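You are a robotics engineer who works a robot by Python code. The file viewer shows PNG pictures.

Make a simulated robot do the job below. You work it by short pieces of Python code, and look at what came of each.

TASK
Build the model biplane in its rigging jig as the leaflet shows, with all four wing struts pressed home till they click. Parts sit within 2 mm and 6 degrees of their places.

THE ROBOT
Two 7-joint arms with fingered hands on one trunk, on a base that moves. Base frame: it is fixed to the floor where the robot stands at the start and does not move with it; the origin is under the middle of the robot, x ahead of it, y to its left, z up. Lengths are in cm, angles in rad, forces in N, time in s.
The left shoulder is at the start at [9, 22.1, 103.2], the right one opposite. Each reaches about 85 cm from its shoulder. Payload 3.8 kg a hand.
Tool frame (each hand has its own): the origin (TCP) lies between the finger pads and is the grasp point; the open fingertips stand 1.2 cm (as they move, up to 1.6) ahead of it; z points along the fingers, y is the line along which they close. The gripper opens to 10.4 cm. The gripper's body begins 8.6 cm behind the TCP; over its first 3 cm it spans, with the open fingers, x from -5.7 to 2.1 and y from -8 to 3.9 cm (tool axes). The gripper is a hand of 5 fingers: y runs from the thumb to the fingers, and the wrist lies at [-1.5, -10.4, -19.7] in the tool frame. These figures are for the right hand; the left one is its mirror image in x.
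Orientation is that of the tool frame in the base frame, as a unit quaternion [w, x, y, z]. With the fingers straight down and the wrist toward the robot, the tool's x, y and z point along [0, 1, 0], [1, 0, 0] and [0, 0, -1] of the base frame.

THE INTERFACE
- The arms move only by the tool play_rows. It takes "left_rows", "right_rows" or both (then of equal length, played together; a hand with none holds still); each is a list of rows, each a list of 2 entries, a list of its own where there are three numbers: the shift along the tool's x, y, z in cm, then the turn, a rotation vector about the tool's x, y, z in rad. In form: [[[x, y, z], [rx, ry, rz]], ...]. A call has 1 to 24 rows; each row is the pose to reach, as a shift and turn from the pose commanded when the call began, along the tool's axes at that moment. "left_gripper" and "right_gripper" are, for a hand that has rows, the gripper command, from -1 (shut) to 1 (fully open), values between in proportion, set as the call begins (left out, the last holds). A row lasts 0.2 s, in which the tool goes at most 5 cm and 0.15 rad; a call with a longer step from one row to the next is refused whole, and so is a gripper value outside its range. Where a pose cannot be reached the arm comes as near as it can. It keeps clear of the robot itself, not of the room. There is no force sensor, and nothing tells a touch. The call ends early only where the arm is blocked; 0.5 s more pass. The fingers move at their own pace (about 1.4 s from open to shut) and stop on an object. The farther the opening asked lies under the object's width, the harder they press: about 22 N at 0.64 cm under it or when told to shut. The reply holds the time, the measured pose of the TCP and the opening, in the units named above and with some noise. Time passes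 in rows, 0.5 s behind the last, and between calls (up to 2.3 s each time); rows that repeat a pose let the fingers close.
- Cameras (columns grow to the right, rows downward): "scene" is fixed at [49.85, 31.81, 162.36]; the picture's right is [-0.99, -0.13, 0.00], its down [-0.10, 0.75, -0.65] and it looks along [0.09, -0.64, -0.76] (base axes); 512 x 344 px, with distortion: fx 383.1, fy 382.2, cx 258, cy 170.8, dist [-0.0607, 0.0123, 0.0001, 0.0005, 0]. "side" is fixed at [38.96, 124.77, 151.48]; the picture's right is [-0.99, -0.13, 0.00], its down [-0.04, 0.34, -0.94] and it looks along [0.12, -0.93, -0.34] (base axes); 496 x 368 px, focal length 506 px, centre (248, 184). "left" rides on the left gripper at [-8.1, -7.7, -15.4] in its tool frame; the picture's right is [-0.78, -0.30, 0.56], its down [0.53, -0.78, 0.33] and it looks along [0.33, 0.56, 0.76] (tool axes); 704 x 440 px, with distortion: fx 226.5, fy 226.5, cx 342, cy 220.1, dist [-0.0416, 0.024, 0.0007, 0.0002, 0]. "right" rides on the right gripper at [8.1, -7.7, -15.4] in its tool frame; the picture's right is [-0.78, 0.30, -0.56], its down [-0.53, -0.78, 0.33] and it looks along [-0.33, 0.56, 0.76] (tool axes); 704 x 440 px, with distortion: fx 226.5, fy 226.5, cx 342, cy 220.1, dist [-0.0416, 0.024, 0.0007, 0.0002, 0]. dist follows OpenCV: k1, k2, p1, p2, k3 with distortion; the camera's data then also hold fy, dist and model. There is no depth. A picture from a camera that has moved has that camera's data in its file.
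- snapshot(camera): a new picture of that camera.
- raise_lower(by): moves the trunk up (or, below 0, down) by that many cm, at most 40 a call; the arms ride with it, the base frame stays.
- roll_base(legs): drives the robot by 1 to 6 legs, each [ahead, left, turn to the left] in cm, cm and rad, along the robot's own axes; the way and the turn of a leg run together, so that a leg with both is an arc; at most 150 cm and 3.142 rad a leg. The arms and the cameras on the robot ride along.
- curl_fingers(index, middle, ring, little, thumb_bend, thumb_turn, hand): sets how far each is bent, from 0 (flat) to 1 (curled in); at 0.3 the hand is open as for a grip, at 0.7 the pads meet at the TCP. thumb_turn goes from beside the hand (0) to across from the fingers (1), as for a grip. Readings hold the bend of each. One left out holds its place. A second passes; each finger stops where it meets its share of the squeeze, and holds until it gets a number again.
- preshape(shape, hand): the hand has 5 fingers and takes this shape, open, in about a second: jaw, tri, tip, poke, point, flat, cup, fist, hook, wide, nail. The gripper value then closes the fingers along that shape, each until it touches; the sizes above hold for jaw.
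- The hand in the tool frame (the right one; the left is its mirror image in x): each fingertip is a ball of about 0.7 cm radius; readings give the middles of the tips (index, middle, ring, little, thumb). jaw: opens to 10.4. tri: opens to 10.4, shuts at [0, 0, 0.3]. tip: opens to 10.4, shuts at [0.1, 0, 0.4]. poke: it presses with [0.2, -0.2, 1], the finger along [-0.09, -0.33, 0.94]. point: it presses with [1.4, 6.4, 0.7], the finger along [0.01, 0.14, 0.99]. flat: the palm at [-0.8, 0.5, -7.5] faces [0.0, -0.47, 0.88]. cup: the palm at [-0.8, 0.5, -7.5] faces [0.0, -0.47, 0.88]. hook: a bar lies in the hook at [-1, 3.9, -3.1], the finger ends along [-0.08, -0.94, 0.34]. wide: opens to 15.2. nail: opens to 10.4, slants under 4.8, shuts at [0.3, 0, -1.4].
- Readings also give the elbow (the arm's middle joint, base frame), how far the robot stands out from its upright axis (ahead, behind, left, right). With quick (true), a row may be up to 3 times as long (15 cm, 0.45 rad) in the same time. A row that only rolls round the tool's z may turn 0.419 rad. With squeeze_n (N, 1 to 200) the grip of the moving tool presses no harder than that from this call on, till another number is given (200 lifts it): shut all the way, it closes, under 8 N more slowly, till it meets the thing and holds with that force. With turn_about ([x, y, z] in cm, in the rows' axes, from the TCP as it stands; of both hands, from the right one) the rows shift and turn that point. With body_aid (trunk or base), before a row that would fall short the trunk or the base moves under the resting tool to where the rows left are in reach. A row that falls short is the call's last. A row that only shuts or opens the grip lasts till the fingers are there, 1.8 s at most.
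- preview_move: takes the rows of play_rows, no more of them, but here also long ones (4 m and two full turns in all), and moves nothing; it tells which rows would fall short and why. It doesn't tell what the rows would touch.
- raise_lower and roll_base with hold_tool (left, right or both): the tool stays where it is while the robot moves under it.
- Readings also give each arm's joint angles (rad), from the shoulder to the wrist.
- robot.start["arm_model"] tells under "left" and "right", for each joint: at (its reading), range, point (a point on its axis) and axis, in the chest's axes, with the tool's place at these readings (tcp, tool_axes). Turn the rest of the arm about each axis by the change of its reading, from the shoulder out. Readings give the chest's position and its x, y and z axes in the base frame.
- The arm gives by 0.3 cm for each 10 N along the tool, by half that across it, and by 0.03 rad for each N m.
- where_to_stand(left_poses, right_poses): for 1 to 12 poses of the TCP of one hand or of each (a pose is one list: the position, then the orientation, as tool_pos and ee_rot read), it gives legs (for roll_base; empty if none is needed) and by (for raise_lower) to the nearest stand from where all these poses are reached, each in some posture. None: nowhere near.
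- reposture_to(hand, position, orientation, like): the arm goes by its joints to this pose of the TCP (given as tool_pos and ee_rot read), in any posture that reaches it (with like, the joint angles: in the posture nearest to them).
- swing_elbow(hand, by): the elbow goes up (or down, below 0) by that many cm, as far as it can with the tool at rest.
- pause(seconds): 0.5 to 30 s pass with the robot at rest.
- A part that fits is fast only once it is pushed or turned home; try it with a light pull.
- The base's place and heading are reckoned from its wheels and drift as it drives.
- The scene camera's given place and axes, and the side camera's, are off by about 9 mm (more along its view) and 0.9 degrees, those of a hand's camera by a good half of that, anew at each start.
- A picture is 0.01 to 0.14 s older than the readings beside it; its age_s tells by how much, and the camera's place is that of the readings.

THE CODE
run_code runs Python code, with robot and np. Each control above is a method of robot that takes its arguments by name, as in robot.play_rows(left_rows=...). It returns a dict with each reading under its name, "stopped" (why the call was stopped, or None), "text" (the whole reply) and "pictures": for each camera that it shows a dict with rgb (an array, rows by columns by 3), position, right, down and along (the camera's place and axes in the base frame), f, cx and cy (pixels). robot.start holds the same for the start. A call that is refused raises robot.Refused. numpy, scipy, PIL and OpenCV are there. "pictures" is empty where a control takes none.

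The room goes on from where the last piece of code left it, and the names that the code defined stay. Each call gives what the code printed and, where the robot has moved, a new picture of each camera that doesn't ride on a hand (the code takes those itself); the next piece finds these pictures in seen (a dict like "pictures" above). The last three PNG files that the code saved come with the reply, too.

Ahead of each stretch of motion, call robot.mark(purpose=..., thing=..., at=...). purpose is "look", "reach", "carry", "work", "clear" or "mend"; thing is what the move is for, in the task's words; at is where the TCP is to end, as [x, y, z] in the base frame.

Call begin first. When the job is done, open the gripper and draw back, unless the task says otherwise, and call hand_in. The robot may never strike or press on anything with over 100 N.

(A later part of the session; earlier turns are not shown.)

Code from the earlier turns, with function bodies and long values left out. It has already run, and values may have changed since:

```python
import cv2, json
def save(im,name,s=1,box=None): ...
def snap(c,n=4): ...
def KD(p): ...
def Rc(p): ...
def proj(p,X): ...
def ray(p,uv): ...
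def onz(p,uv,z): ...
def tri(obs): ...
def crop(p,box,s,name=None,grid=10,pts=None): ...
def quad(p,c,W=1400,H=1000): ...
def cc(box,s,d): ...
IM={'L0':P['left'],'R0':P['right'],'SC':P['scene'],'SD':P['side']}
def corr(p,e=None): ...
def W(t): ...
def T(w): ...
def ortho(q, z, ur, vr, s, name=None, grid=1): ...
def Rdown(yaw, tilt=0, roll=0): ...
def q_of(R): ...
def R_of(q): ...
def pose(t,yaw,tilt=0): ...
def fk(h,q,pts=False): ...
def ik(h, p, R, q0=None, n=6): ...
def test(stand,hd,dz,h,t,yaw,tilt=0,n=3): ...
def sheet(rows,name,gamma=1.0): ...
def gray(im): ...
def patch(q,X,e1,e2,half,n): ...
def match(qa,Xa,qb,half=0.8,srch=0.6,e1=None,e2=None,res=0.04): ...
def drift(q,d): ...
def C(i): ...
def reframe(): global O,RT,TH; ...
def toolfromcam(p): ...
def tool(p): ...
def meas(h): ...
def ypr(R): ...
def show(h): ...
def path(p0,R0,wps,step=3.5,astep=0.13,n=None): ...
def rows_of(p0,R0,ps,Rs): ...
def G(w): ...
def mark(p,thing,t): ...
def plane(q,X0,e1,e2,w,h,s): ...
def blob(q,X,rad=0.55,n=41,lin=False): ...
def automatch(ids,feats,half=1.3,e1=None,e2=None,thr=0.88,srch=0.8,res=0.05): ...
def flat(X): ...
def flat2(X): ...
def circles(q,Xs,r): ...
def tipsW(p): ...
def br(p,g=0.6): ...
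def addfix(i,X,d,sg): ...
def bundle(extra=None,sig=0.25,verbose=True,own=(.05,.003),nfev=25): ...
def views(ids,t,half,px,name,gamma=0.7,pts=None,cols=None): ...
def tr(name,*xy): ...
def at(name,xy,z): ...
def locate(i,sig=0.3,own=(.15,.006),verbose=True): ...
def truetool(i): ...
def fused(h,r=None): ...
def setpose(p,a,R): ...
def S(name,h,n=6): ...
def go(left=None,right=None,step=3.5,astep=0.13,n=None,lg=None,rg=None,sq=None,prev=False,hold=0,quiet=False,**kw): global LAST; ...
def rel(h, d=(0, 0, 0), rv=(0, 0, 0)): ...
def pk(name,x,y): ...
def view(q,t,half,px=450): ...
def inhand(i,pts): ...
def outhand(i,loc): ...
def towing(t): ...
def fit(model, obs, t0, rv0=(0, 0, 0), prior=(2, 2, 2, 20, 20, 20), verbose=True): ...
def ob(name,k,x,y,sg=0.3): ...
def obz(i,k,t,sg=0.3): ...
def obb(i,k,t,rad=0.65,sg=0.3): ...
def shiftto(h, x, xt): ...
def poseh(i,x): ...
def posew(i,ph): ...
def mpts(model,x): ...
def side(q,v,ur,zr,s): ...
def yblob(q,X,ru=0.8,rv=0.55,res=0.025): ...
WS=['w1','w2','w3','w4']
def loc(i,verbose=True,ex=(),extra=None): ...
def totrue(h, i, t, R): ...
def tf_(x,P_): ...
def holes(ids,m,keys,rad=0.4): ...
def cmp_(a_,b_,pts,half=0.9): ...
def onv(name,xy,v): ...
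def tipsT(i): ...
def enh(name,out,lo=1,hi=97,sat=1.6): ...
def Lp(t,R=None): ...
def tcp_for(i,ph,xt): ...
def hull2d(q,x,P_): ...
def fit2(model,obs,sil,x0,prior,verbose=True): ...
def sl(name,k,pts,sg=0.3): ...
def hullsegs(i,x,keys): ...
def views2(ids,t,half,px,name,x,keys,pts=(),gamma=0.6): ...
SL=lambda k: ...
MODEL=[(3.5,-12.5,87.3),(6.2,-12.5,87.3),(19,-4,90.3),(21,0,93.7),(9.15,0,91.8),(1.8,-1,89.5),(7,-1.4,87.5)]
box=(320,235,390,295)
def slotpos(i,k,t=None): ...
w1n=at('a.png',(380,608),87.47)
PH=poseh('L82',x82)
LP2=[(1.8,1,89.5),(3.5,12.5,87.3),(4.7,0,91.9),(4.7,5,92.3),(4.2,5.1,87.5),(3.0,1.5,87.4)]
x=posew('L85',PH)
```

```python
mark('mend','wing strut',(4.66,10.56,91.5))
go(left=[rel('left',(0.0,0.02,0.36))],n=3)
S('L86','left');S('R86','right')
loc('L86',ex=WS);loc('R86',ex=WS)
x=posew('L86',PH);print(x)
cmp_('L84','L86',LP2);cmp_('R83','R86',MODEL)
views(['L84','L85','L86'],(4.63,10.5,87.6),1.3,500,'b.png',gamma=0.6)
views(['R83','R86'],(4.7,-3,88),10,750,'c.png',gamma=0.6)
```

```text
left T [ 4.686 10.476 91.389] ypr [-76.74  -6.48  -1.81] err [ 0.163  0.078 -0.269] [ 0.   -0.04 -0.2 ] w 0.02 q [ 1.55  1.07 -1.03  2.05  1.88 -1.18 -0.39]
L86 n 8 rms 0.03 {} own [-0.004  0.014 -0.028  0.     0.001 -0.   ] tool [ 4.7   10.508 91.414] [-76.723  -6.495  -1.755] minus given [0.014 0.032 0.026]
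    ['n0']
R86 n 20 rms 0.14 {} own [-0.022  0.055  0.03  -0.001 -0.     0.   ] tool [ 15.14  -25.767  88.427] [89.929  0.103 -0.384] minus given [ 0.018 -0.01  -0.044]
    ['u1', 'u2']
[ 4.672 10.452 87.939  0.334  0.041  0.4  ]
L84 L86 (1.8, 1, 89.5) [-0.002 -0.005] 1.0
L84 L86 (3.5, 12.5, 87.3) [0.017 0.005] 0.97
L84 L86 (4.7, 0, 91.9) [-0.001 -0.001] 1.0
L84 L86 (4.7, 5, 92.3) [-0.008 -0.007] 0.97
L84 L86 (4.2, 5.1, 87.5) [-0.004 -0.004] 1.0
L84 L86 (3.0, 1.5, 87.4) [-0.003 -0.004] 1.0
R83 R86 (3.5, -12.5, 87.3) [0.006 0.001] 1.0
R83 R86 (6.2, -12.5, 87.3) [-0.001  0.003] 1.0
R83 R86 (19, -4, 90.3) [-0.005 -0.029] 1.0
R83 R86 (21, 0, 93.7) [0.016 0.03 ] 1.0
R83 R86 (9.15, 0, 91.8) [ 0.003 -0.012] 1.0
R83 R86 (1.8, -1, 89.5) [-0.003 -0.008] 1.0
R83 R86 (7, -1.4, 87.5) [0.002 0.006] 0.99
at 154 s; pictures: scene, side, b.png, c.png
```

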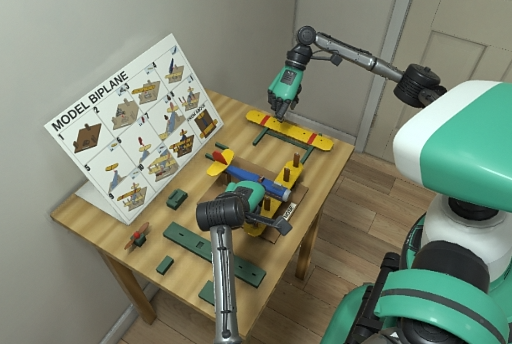

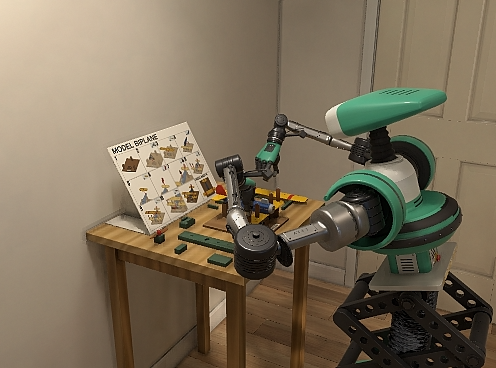

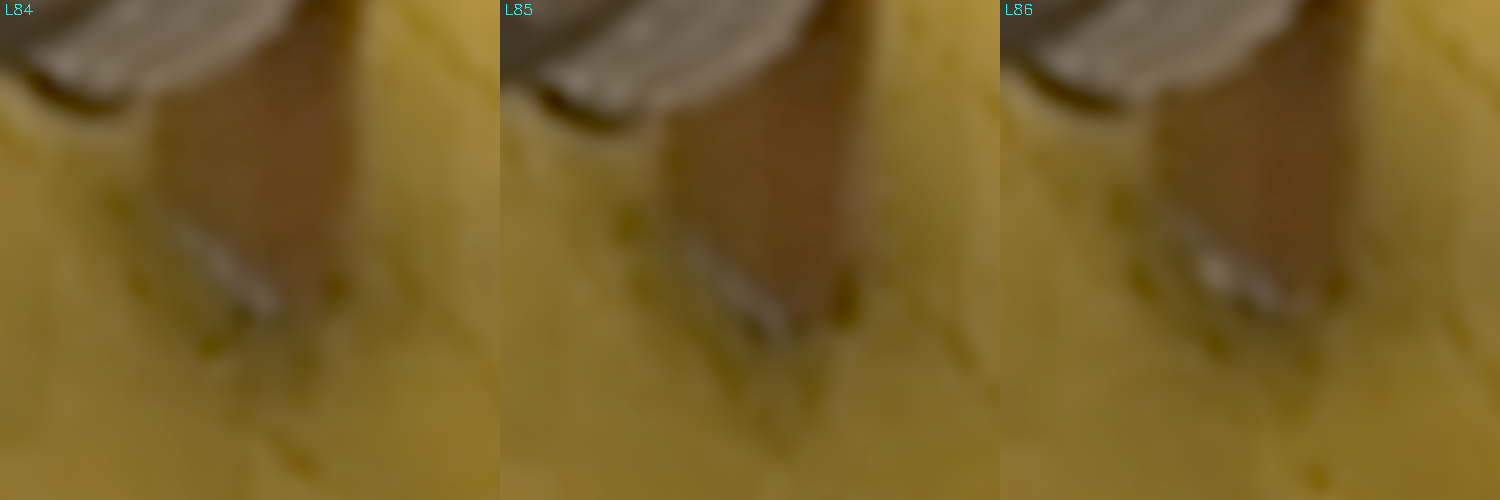

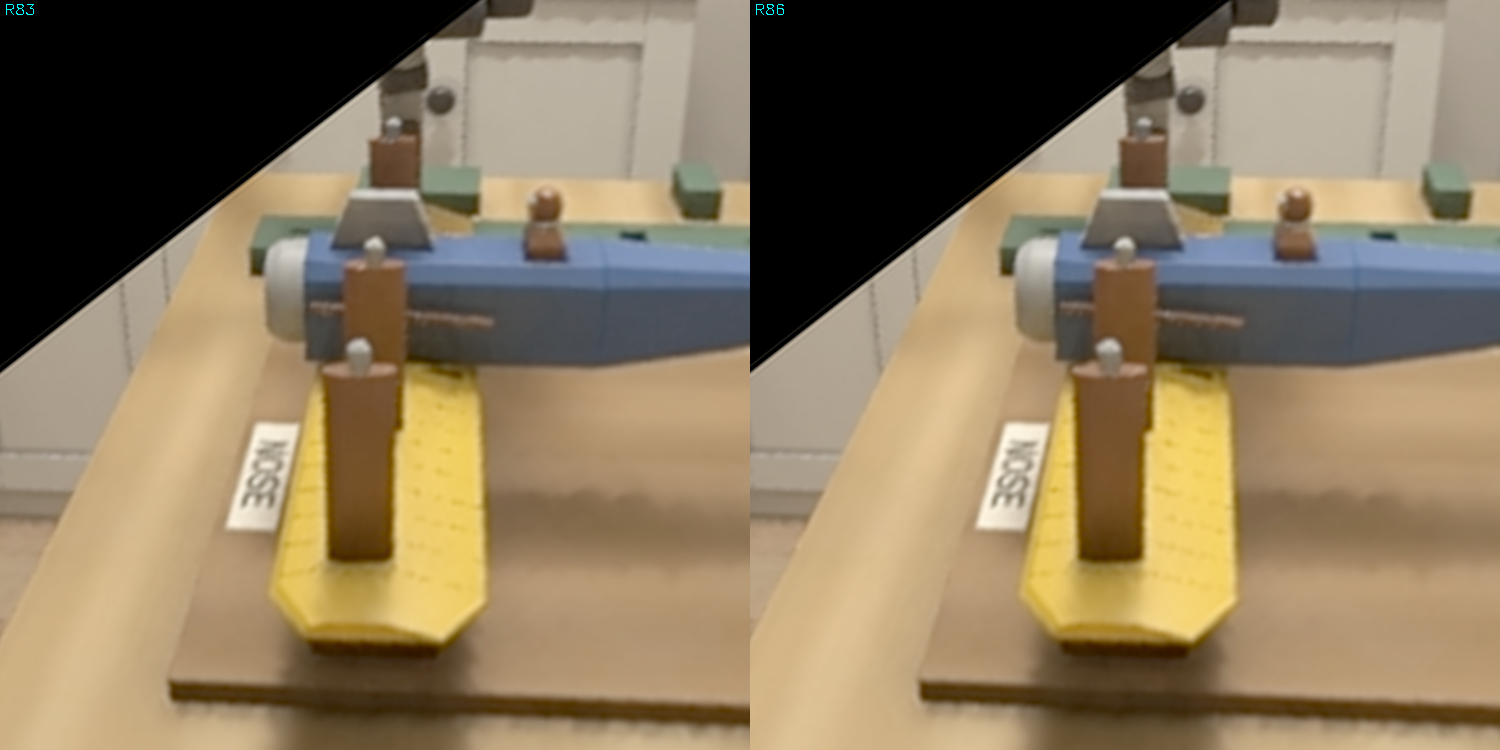

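```python
def slotview(i,c,yaw=0,px=480):
    c=np.array(c,float)
    a=np.radians(yaw); e1=np.array([np.cos(a),np.sin(a),0]); e2=np.array([-np.sin(a),np.cos(a),0])
    s=px/2.4
    o=ortho(C(i),87.47,(c[0]-1.2,c[0]+1.2),(c[1]-1.2,c[1]+1.2),s,grid=0).astype(np.float32)
    o=np.clip(o/np.percentile(o[...,0],90)*200,0,255); o[...,2]=np.clip(o[...,2]*2,0,255); o=np.ascontiguousarray(o.astype(np.uint8))
    for k in [(.425,.185),(-.425,.185),(-.425,-.185),(.425,-.185)]:
        p=e1*k[0]+e2*k[1]; cv2.circle(o,(int(px/2-p[1]*s),int(px/2-p[0]*s)),2,(255,0,255),-1)
    cv2.putText(o,i,(4,14),0,0.5,(0,255,255),1)
    return o
r1=np.hstack([slotview('L62',(4.735,-4.99)),slotview('L74',(4.582,4.972),.8),slotview('L75',(4.60,4.98),.8)])
r2=np.hstack([slotview('L83',w1n[:2],.7),slotview('L84',w1n[:2],.7),slotview('L86',w1n[:2],.7)])
save(np.vstack([r1,r2]),'a.png')
save(np.hstack([slotview('L82',w1n[:2],.7),slotview('L71',(4.582,4.972),.8),slotview('L60',(4.735,-4.99))]),'b.png')
```

```text
Traceback (most recent call last):
  File "code135", line 13, in <module>
    save(np.vstack([r1,r2]),'a.png')
         ~~~~~~~~~^^^^^^^^^
ValueError: all the input array dimensions except for the concatenation axis must match exactly, but along dimension 1, the array at index 0 has size 1440 and the array at index 1 has size 1437
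at 154 s; pictures: none, as the robot has not moved
```

```python
sv=lambda *a: cv2.resize(slotview(*a),(480,480))
r1=np.hstack([sv('L62',(4.735,-4.99)),sv('L74',(4.582,4.972),.8),sv('L75',(4.60,4.98),.8)])
r2=np.hstack([sv('L83',w1n[:2],.7),sv('L84',w1n[:2],.7),sv('L86',w1n[:2],.7)])
save(np.vstack([r1,r2]),'a.png')
save(np.hstack([sv('L82',w1n[:2],.7),sv('L71',(4.582,4.972),.8),sv('L60',(4.735,-4.99))]),'b.png')
```

```text
at 154 s; pictures: a.png, b.png
```

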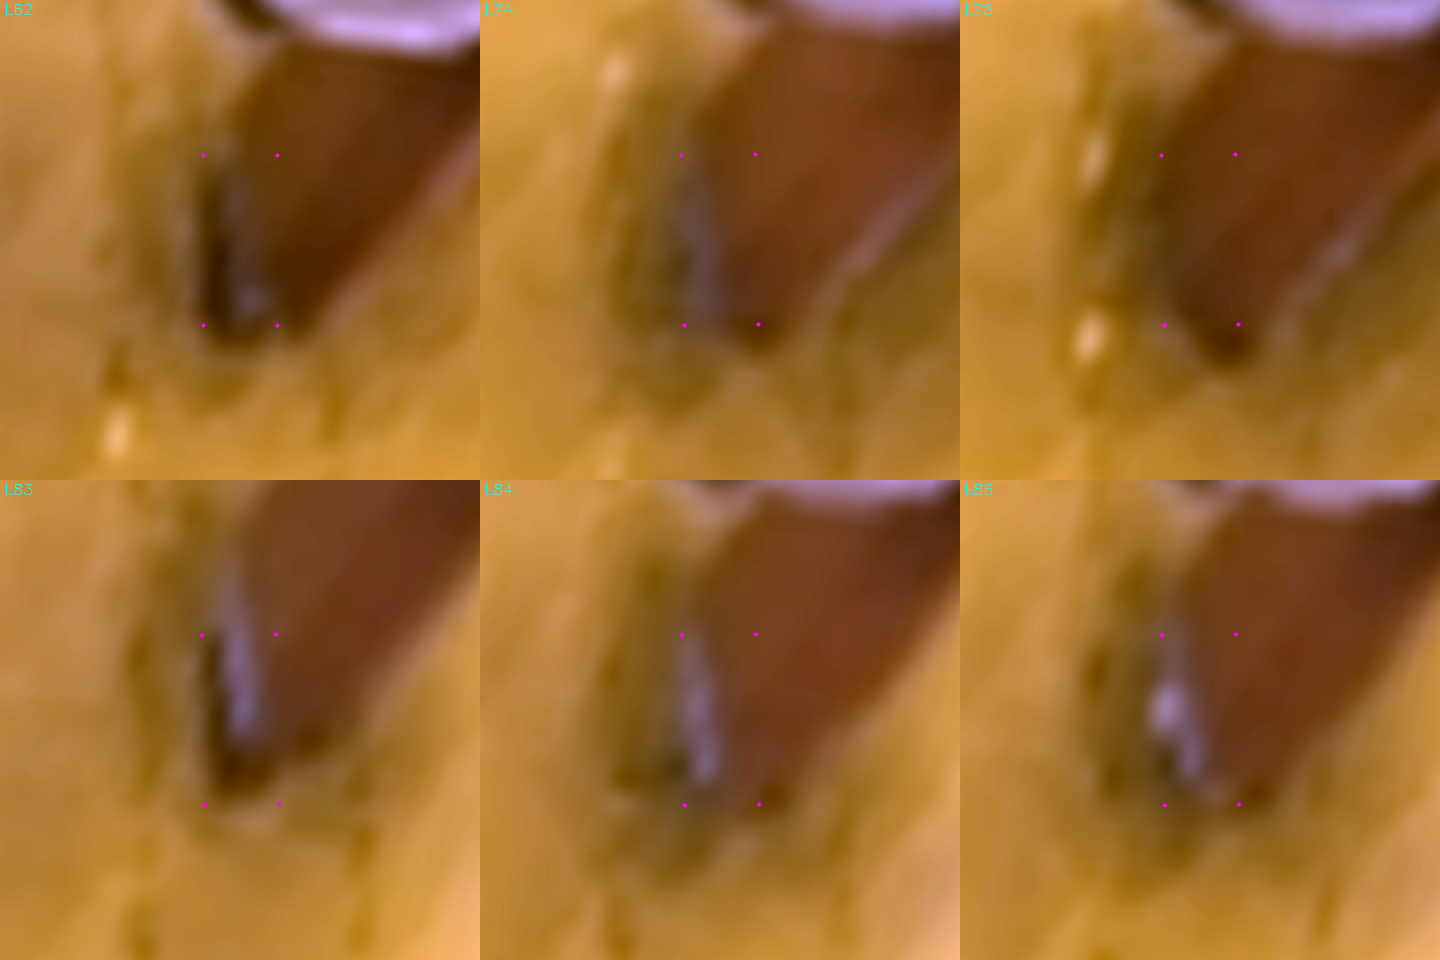

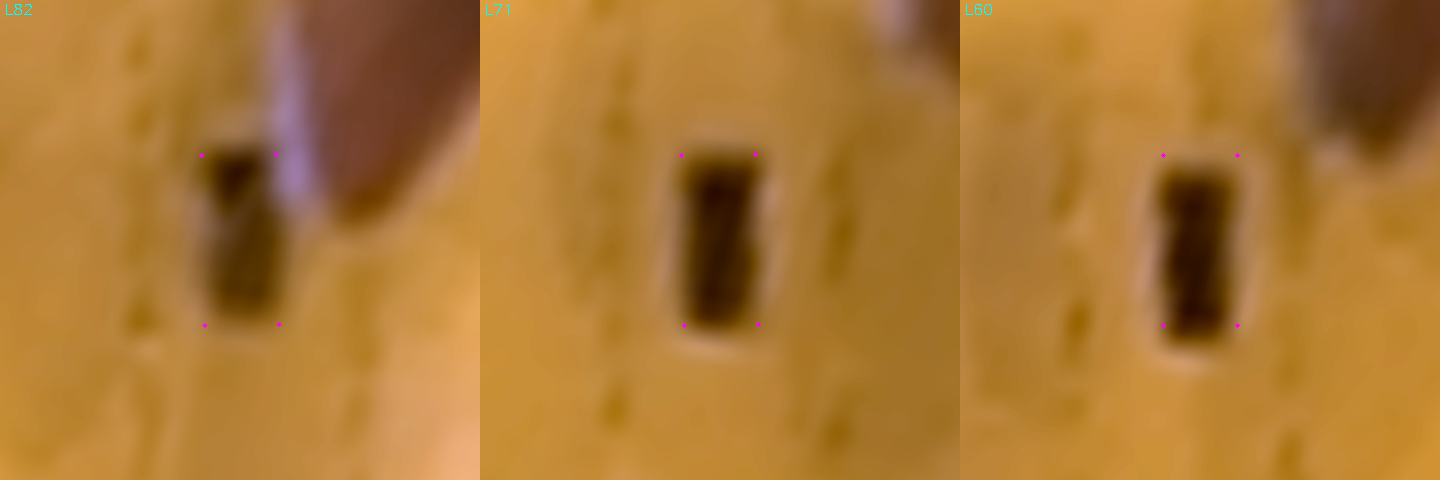

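```python
mark('work','wing strut',(4.68,10.55,90.7))
go(left=[rel('left',(-0.02,0.05,0.0)),rel('left',(-0.02,0.055,-0.3))],n=3,step=0.12)
S('L87','left');S('R87','right')
loc('L87',ex=WS);loc('R87',ex=WS)
x=posew('L87',PH);print(x)
cmp_('L84','L87',LP2);cmp_('R83','R87',MODEL)
save(np.hstack([sv('L75',(4.60,4.98),.8),sv('L86',w1n[:2],.7),sv('L87',w1n[:2],.7)]),'b.png')
views(['R83','R87'],(4.7,-3,88),10,600,'c.png',gamma=0.6)
```

```text
left T [ 4.63  10.495 91.308] ypr [-76.72  -6.61  -1.8 ] err [ 0.127  0.042 -0.05 ] [-0.12 -0.08 -0.17] w 0.02 q [ 1.55  1.07 -1.03  2.05  1.88 -1.18 -0.4 ]
L87 n 9 rms 0.05 {} own [ 0.007  0.009 -0.043  0.     0.001 -0.001] tool [ 4.632 10.532 91.342] [-76.735  -6.61   -1.706] minus given [0.002 0.037 0.035]
    ['n0', 'n1']
R87 n 19 rms 0.10 {} own [-0.019  0.053  0.033 -0.001 -0.     0.   ] tool [ 15.14  -25.776  88.436] [89.924  0.123 -0.394] minus given [ 0.022 -0.012 -0.047]
    ['u1', 'u2']
[ 4.609 10.47  87.867  0.232 -0.032  0.394]
L84 L87 (1.8, 1, 89.5) [-0.02  0.06] 1.0
L84 L87 (3.5, 12.5, 87.3) [-0.015 -0.01 ] 0.99
L84 L87 (4.7, 0, 91.9) [-0.022  0.024] 1.0
L84 L87 (4.7, 5, 92.3) [-0.025  0.019] 0.98
L84 L87 (4.2, 5.1, 87.5) [-0.005  0.007] 0.99
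L84 L87 (3.0, 1.5, 87.4) [-0.004  0.007] 0.99
R83 R87 (3.5, -12.5, 87.3) [0.003 0.003] 1.0
R83 R87 (6.2, -12.5, 87.3) [0.002 0.002] 1.0
R83 R87 (19, -4, 90.3) [ 0.    -0.022] 1.0
R83 R87 (21, 0, 93.7) [0.016 0.03 ] 1.0
R83 R87 (9.15, 0, 91.8) [ 0.003 -0.014] 1.0
R83 R87 (1.8, -1, 89.5) [ 0.001 -0.024] 1.0
R83 R87 (7, -1.4, 87.5) [-0.002 -0.004] 1.0
at 155 s; pictures: scene, side, b.png, c.png
```

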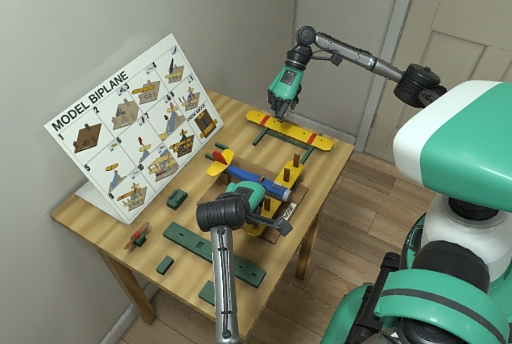

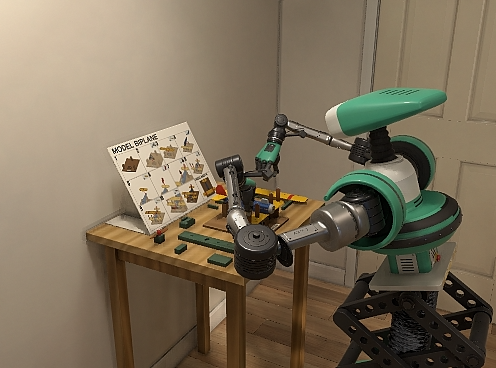

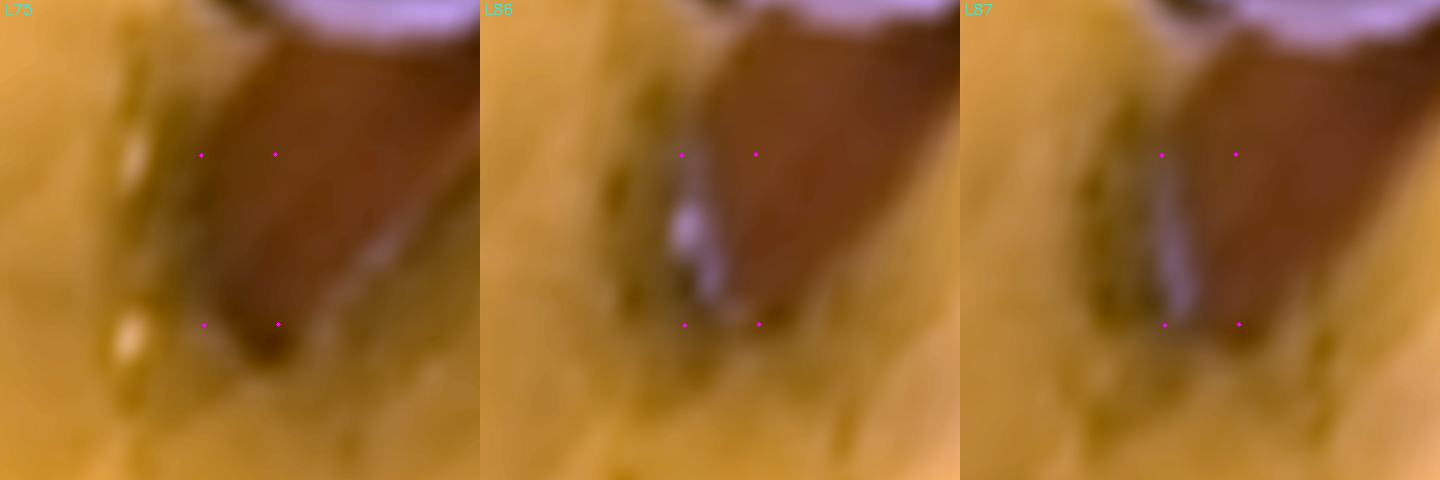

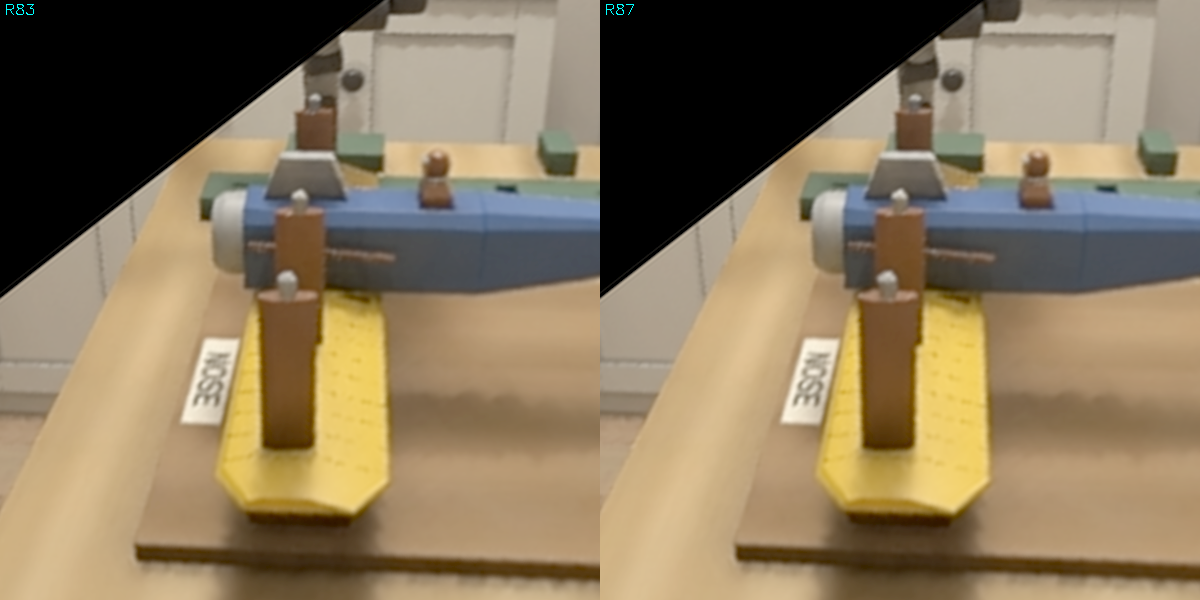

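```python
mark('mend','wing strut',(4.72,10.53,91.1))
go(left=[rel('left',(0.03,0.0,0.2)),rel('left',(0.075,0.0,0.2)),rel('left',(0.075,0.0,-0.15))],n=5,step=0.12)
S('L88','left');S('R88','right')
loc('L88',ex=WS);loc('R88',ex=WS)
x=posew('L88',PH);print(x)
cmp_('L84','L88',LP2);cmp_('R83','R88',MODEL)
save(np.hstack([sv('L75',(4.60,4.98),.8),sv('L87',w1n[:2],.7),sv('L88',w1n[:2],.7)]),'b.png')
views(['R83','R88'],(4.7,-3,88),10,600,'c.png',gamma=0.6)
```

```text
left T [ 4.699 10.407 91.198] ypr [-76.77  -6.57  -1.79] err [ 0.121 -0.046 -0.009] [-0.08 -0.09 -0.22] w 0.02 q [ 1.54  1.06 -1.03  2.05  1.87 -1.18 -0.4 ]
L88 n 8 rms 0.06 {} own [ 0.01   0.043 -0.027  0.001  0.001 -0.001] tool [ 4.713 10.47  91.2  ] [-76.768  -6.548  -1.709] minus given [0.014 0.063 0.002]
    ['n0', 'n1']
R88 n 19 rms 0.11 {} own [-0.004  0.052  0.015 -0.001 -0.    -0.   ] tool [ 15.112 -25.773  88.453] [89.93   0.117 -0.394] minus given [ 0.025 -0.017 -0.024]
    ['u1', 'u2']
[ 4.689 10.412 87.725  0.292 -0.016  0.36 ]
L84 L88 (3.5, 12.5, 87.3) [-0.078  0.084] 0.94
L84 L88 (4.2, 5.1, 87.5) [ 0.104 -0.002] 0.96
R83 R88 (21, 0, 93.7) [0.174 0.256] 0.99
at 156 s; pictures: scene, side, b.png, c.png
```

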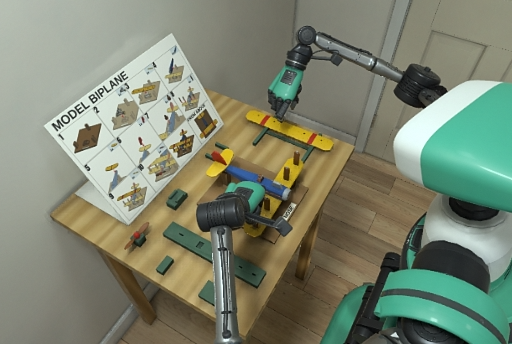

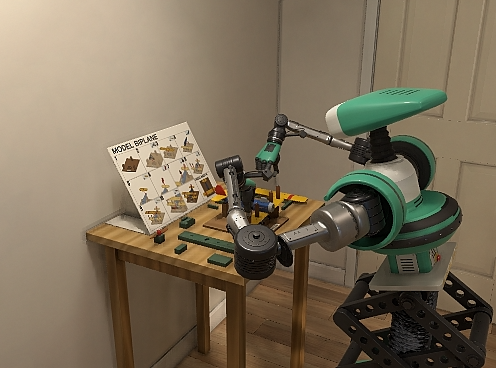

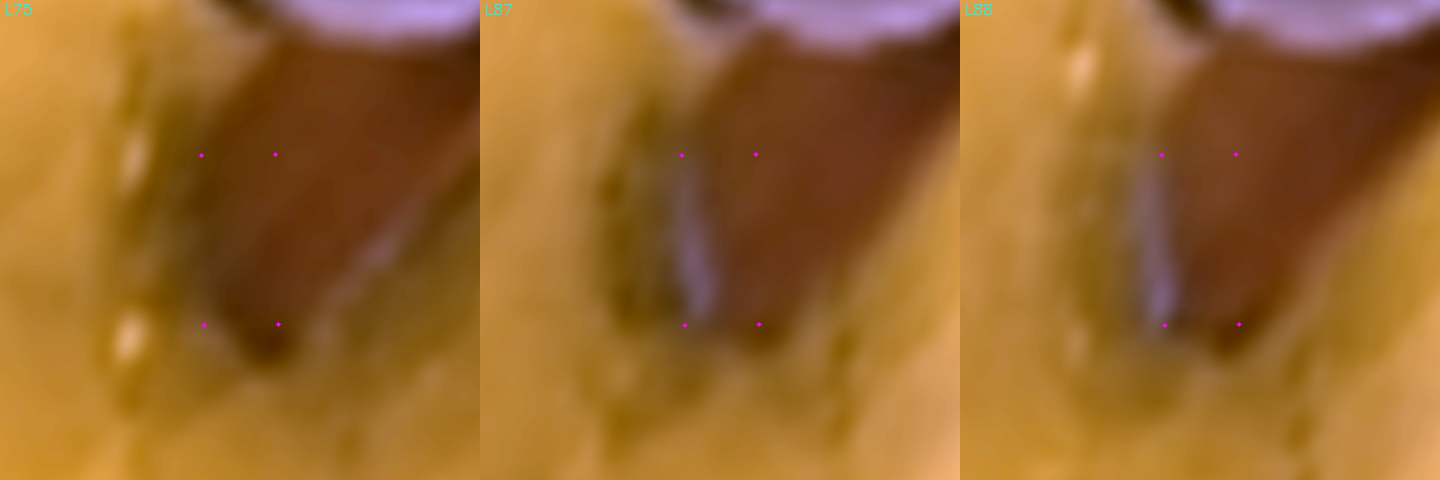

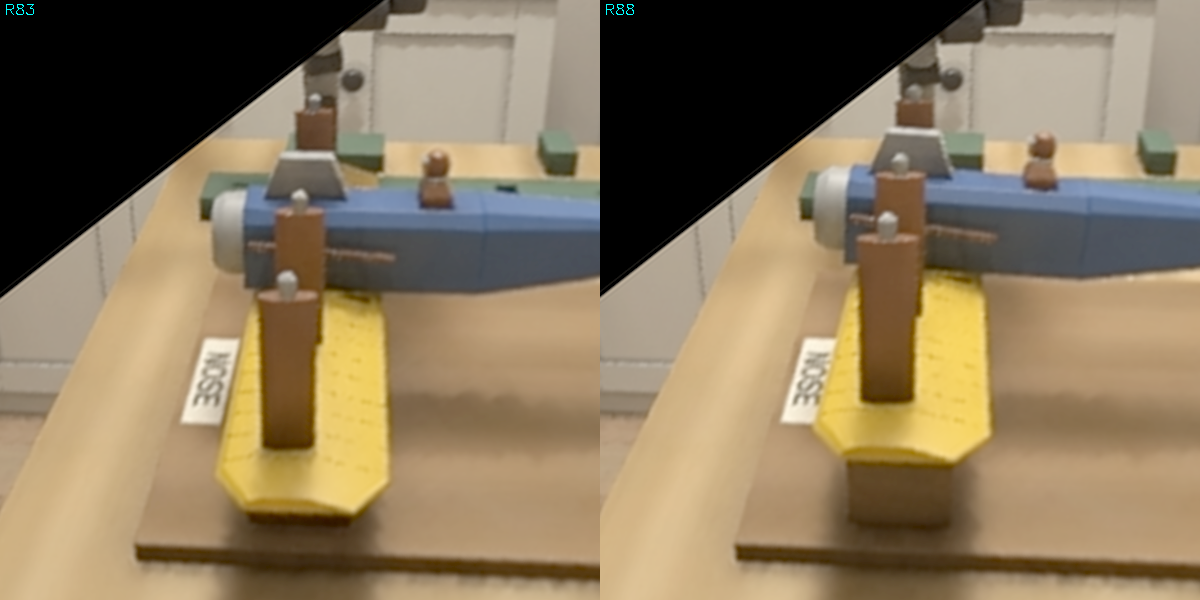

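```python
def shift2(a,b,c,h=5):
    A=IM[a]['rgb'].astype(np.float32);B=IM[b]['rgb'].astype(np.float32)
    s=10
    pa=crop(A,(c[0]-h,c[1]-h,c[0]+h,c[1]+h),s,grid=0).astype(np.float32); pb=crop(B,(c[0]-h-3,c[1]-h-3,c[0]+h+3,c[1]+h+3),s,grid=0).astype(np.float32)
    r=cv2.matchTemplate(pb,pa,cv2.TM_CCOEFF_NORMED); j=np.unravel_index(r.argmax(),r.shape)
    return ((j[1]-30)/s,(j[0]-30)/s,round(float(r.max()),3))
for k in ('L82','L84','L85','L86','L87','L88'):
    print(k,'base',shift2('L83',k,(362,274),5),'top',shift2('L83',k,(331,262),5),'thumb',shift2('L83',k,(348,276),6))
b2=(322,250,378,288)
ims=[crop(IM[k],b2,12,grid=10) for k in ('L83','L84','L86','L87','L85','L88')]
save((255*(np.vstack([np.hstack(ims[0:2]),np.hstack(ims[2:4]),np.hstack(ims[4:6])])/255.)**0.55),'a.png')
S('SC88','scene',10);S('SD88','side',10)
views(['SC80','SC88'],(4.7,0,86),12,700,'b.png',gamma=0.6)
save(IM['L88'],'c.png',2)
```

```text
L82 base (np.float64(0.6), np.float64(-0.1), 0.926) top (np.float64(-0.1), np.float64(0.1), 0.997) thumb (np.float64(0.0), np.float64(0.0), 0.996)
L84 base (np.float64(0.0), np.float64(0.1), 0.944) top (np.float64(0.0), np.float64(0.2), 0.995) thumb (np.float64(0.0), np.float64(0.1), 0.983)
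L85 base (np.float64(-0.1), np.float64(0.4), 0.917) top (np.float64(-0.5), np.float64(0.3), 0.987) thumb (np.float64(0.0), np.float64(0.1), 0.983)
L86 base (np.float64(0.5), np.float64(0.0), 0.919) top (np.float64(-0.1), np.float64(0.4), 0.994) thumb (np.float64(0.1), np.float64(0.1), 0.986)
L87 base (np.float64(0.2), np.float64(0.1), 0.922) top (np.float64(-0.3), np.float64(0.3), 0.99) thumb (np.float64(0.1), np.float64(0.1), 0.981)
L88 base (np.float64(0.6), np.float64(1.0), 0.936) top (np.float64(-0.4), np.float64(-0.1), 0.98) thumb (np.float64(0.2), np.float64(0.0), 0.975)
at 156 s; pictures: a.png, b.png, c.png
```

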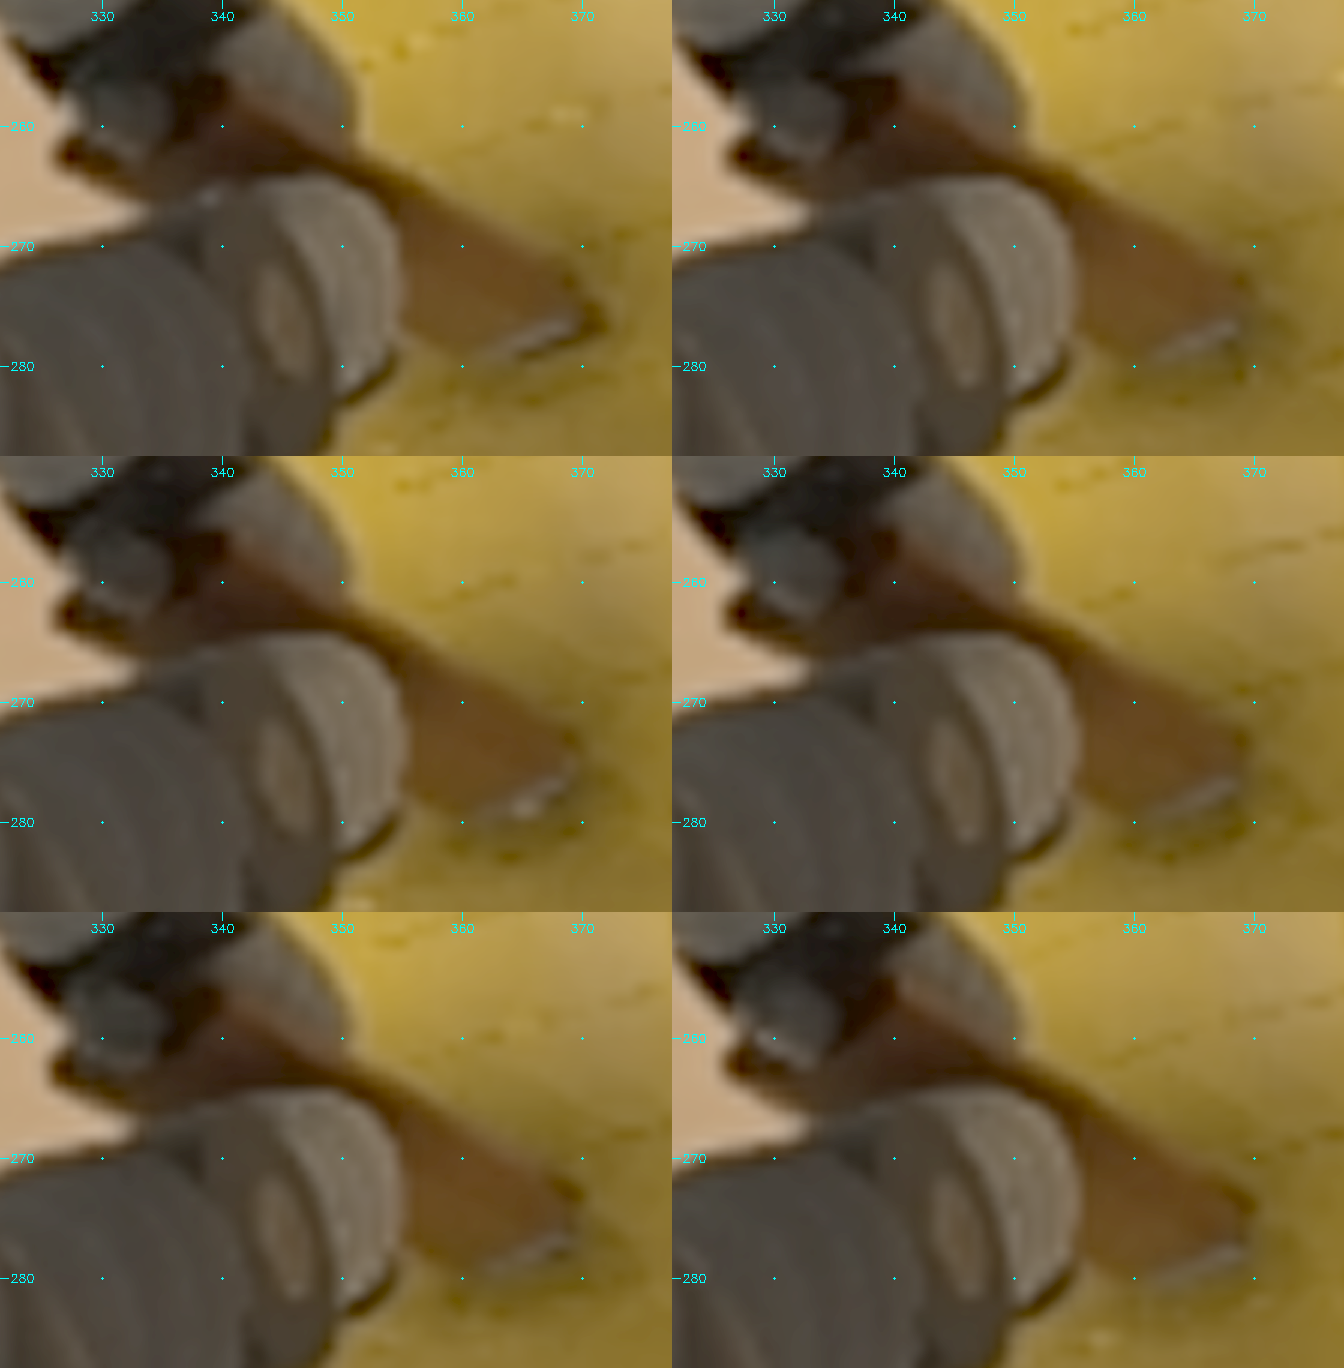

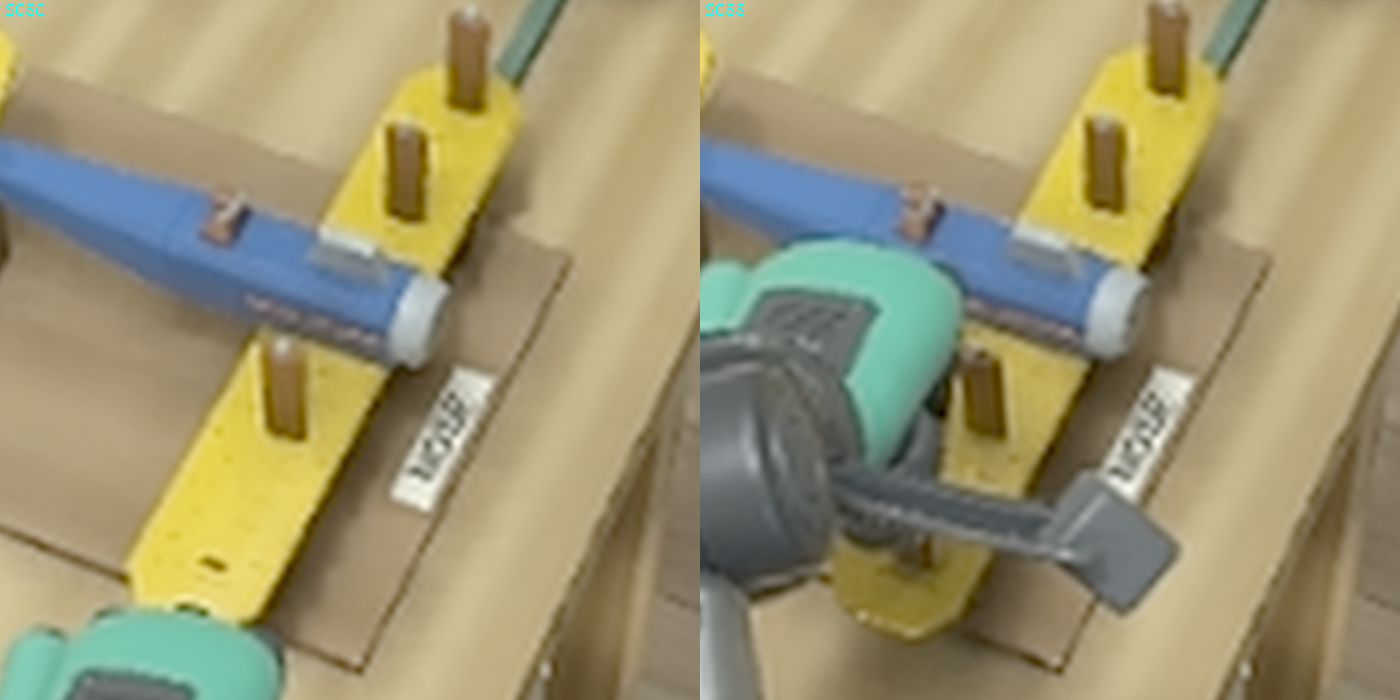

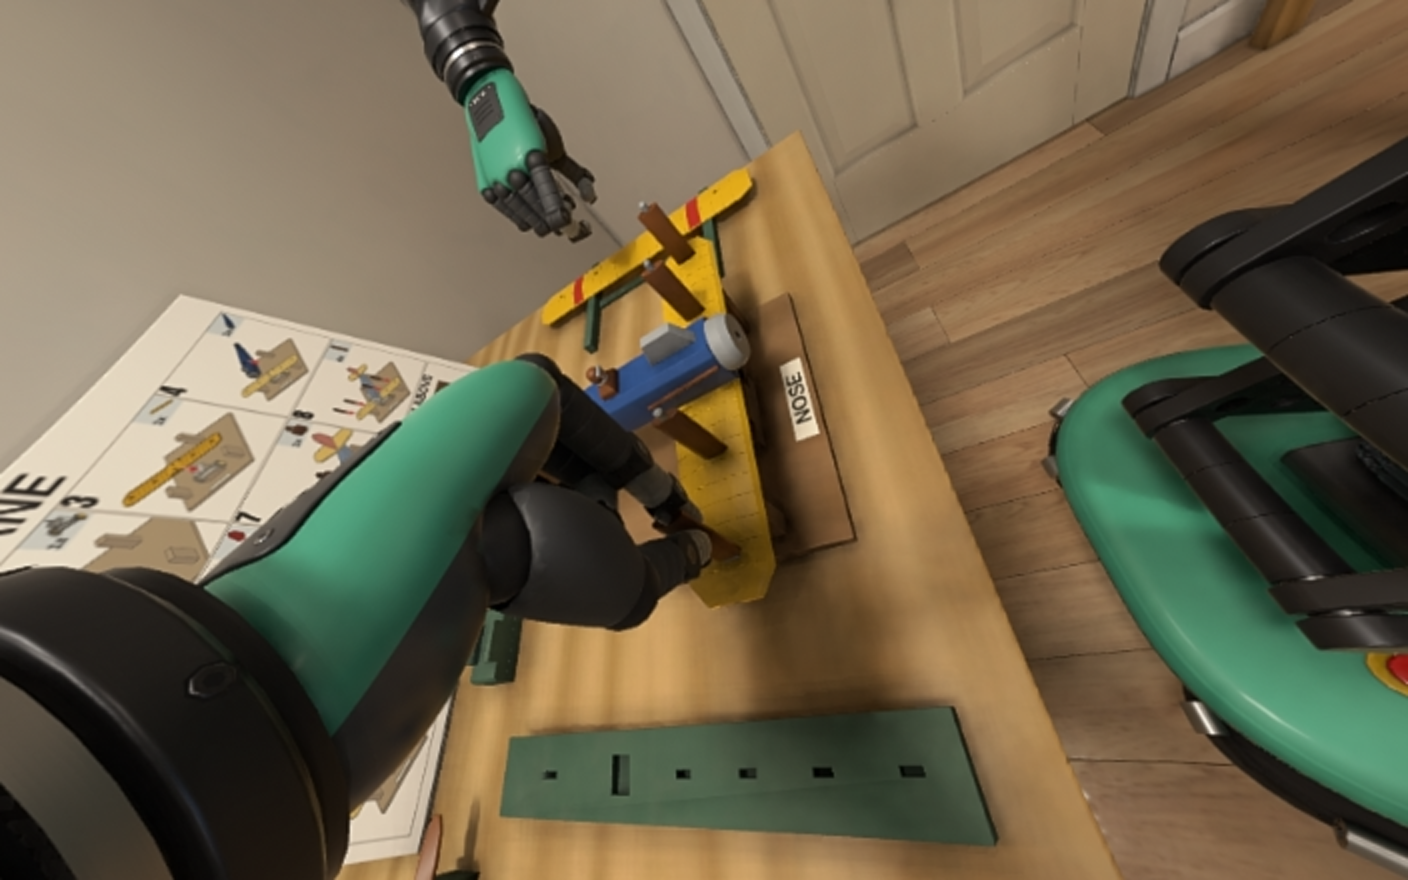

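```python
mark('mend','wing strut',(4.7,10.5,91.6))
go(left=[rel('left',(0.0,0.02,0.62))],n=5)
S('L89','left');S('R89','right')
loc('L89',ex=WS);loc('R89',ex=WS)
x=posew('L89',PH);print(x)
cmp_('L84','L89',LP2);cmp_('R83','R89',MODEL)
print('base',shift2('L83','L89',(362,274),5),'top',shift2('L83','L89',(331,262),5))
save(np.hstack([sv('L62',(4.735,-4.99)),sv('L83',w1n[:2],.7),sv('L89',w1n[:2],.7)]),'b.png')
views(['R83','R89'],(4.7,-3,88),10,600,'c.png',gamma=0.6)
```

```text
left T [ 4.609 10.568 91.599] ypr [-76.75  -6.51  -1.82] err [ 0.03   0.095 -0.229] [-0.03 -0.04 -0.21] w 0.02 q [ 1.55  1.07 -1.03  2.05  1.88 -1.19 -0.39]
L89 n 9 rms 0.04 {} own [-0.018  0.019 -0.011  0.001  0.001 -0.001] tool [ 4.648 10.597 91.619] [-76.753  -6.504  -1.729] minus given [0.04  0.029 0.02 ]
    ['n0', 'n1']
R89 n 20 rms 0.14 {} own [-0.022  0.057  0.03  -0.001 -0.     0.   ] tool [ 15.143 -25.772  88.432] [89.928  0.104 -0.394] minus given [ 0.021 -0.013 -0.045]
    ['u1', 'u2']
[ 4.622 10.541 88.144  0.331  0.014  0.373]
L84 L89 (1.8, 1, 89.5) [-0.001 -0.028] 1.0
L84 L89 (3.5, 12.5, 87.3) [0.009 0.014] 0.98
L84 L89 (4.7, 0, 91.9) [-0.007 -0.   ] 1.0
L84 L89 (4.7, 5, 92.3) [-0.015 -0.   ] 0.98
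L84 L89 (4.2, 5.1, 87.5) [-0.009  0.002] 0.99
L84 L89 (3.0, 1.5, 87.4) [-0.014 -0.   ] 0.99
R83 R89 (3.5, -12.5, 87.3) [-0.005 -0.007] 1.0
R83 R89 (6.2, -12.5, 87.3) [-0.008 -0.001] 1.0
R83 R89 (19, -4, 90.3) [ 0.001 -0.014] 1.0
R83 R89 (21, 0, 93.7) [0.015 0.036] 1.0
R83 R89 (9.15, 0, 91.8) [ 0.005 -0.02 ] 1.0
R83 R89 (1.8, -1, 89.5) [ 0.001 -0.011] 1.0
R83 R89 (7, -1.4, 87.5) [-0.002 -0.   ] 0.99
base (np.float64(0.7), np.float64(0.4), 0.931) top (np.float64(-0.2), np.float64(0.2), 0.981)
at 158 s; pictures: scene, side, b.png, c.png
```

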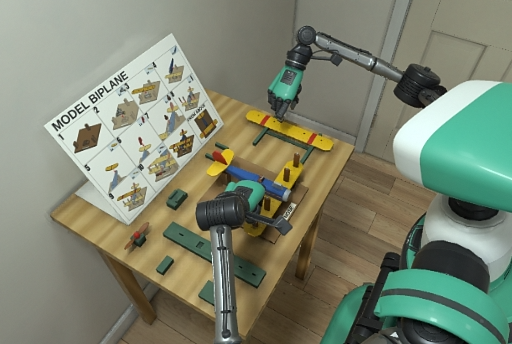

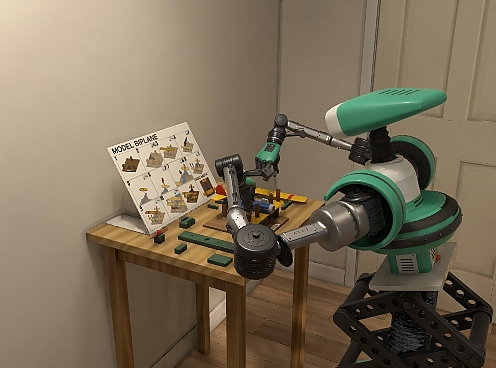

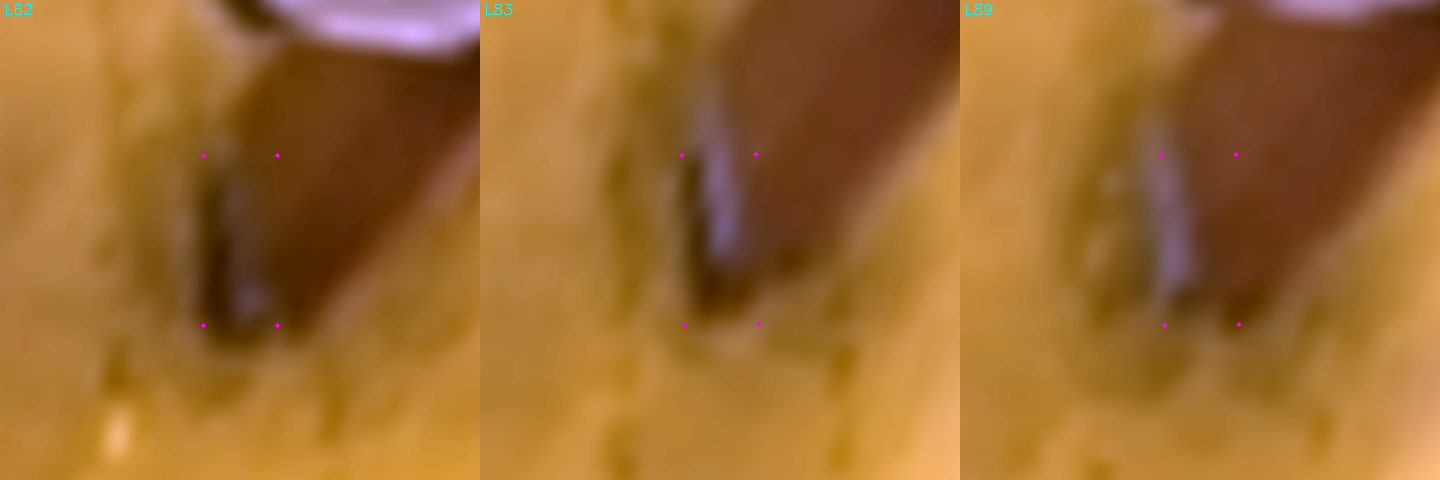

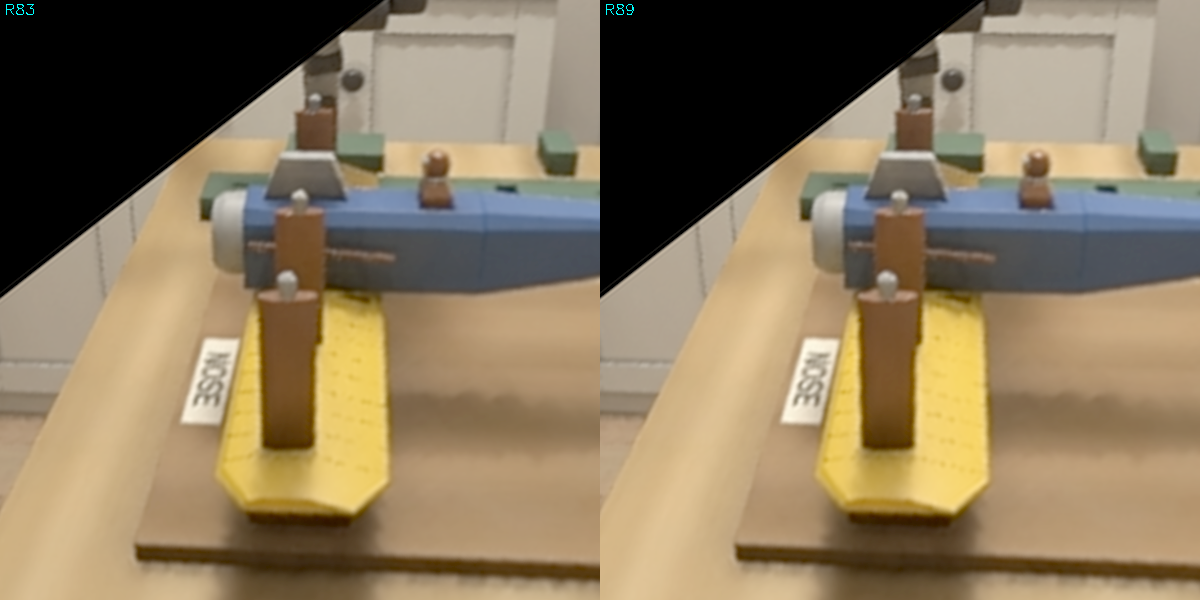

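```python
go(left=[rel('left',(0.0,-0.16,-0.2))],n=1)
S('L90','left')
loc('L90',ex=WS)
x=posew('L90',PH);print(x)
cmp_('L84','L90',LP2)
save(np.hstack([sv('L62',(4.735,-4.99)),sv('L74',(4.582,4.972),.8),sv('L90',w1n[:2],.7)]),'b.png')
```

```text
left T [ 4.696 10.257 91.402] ypr [-76.79  -6.55  -1.86] err [ 0.118 -0.056 -0.225] [-0.08 -0.01 -0.25] w 0.02 q [ 1.55  1.06 -1.03  2.05  1.87 -1.18 -0.39]
L90 n 8 rms 0.06 {} own [-0.004  0.028 -0.035  0.001  0.002 -0.001] tool [ 4.723 10.307 91.433] [-76.789  -6.556  -1.75 ] minus given [0.027 0.05  0.031]
    ['n0', 'n1']
[ 4.696 10.248 87.958  0.275  0.022  0.334]
L84 L90 (1.8, 1, 89.5) [-0.002 -0.003] 1.0
L84 L90 (3.5, 12.5, 87.3) [-0.003 -0.004] 0.96
L84 L90 (4.7, 0, 91.9) [-0.001  0.005] 1.0
L84 L90 (4.7, 5, 92.3) [-0.014 -0.021] 0.94
L84 L90 (4.2, 5.1, 87.5) [0.    0.026] 0.99
L84 L90 (3.0, 1.5, 87.4) [-0.012 -0.005] 0.99
at 158 s; pictures: scene, side, b.png
```

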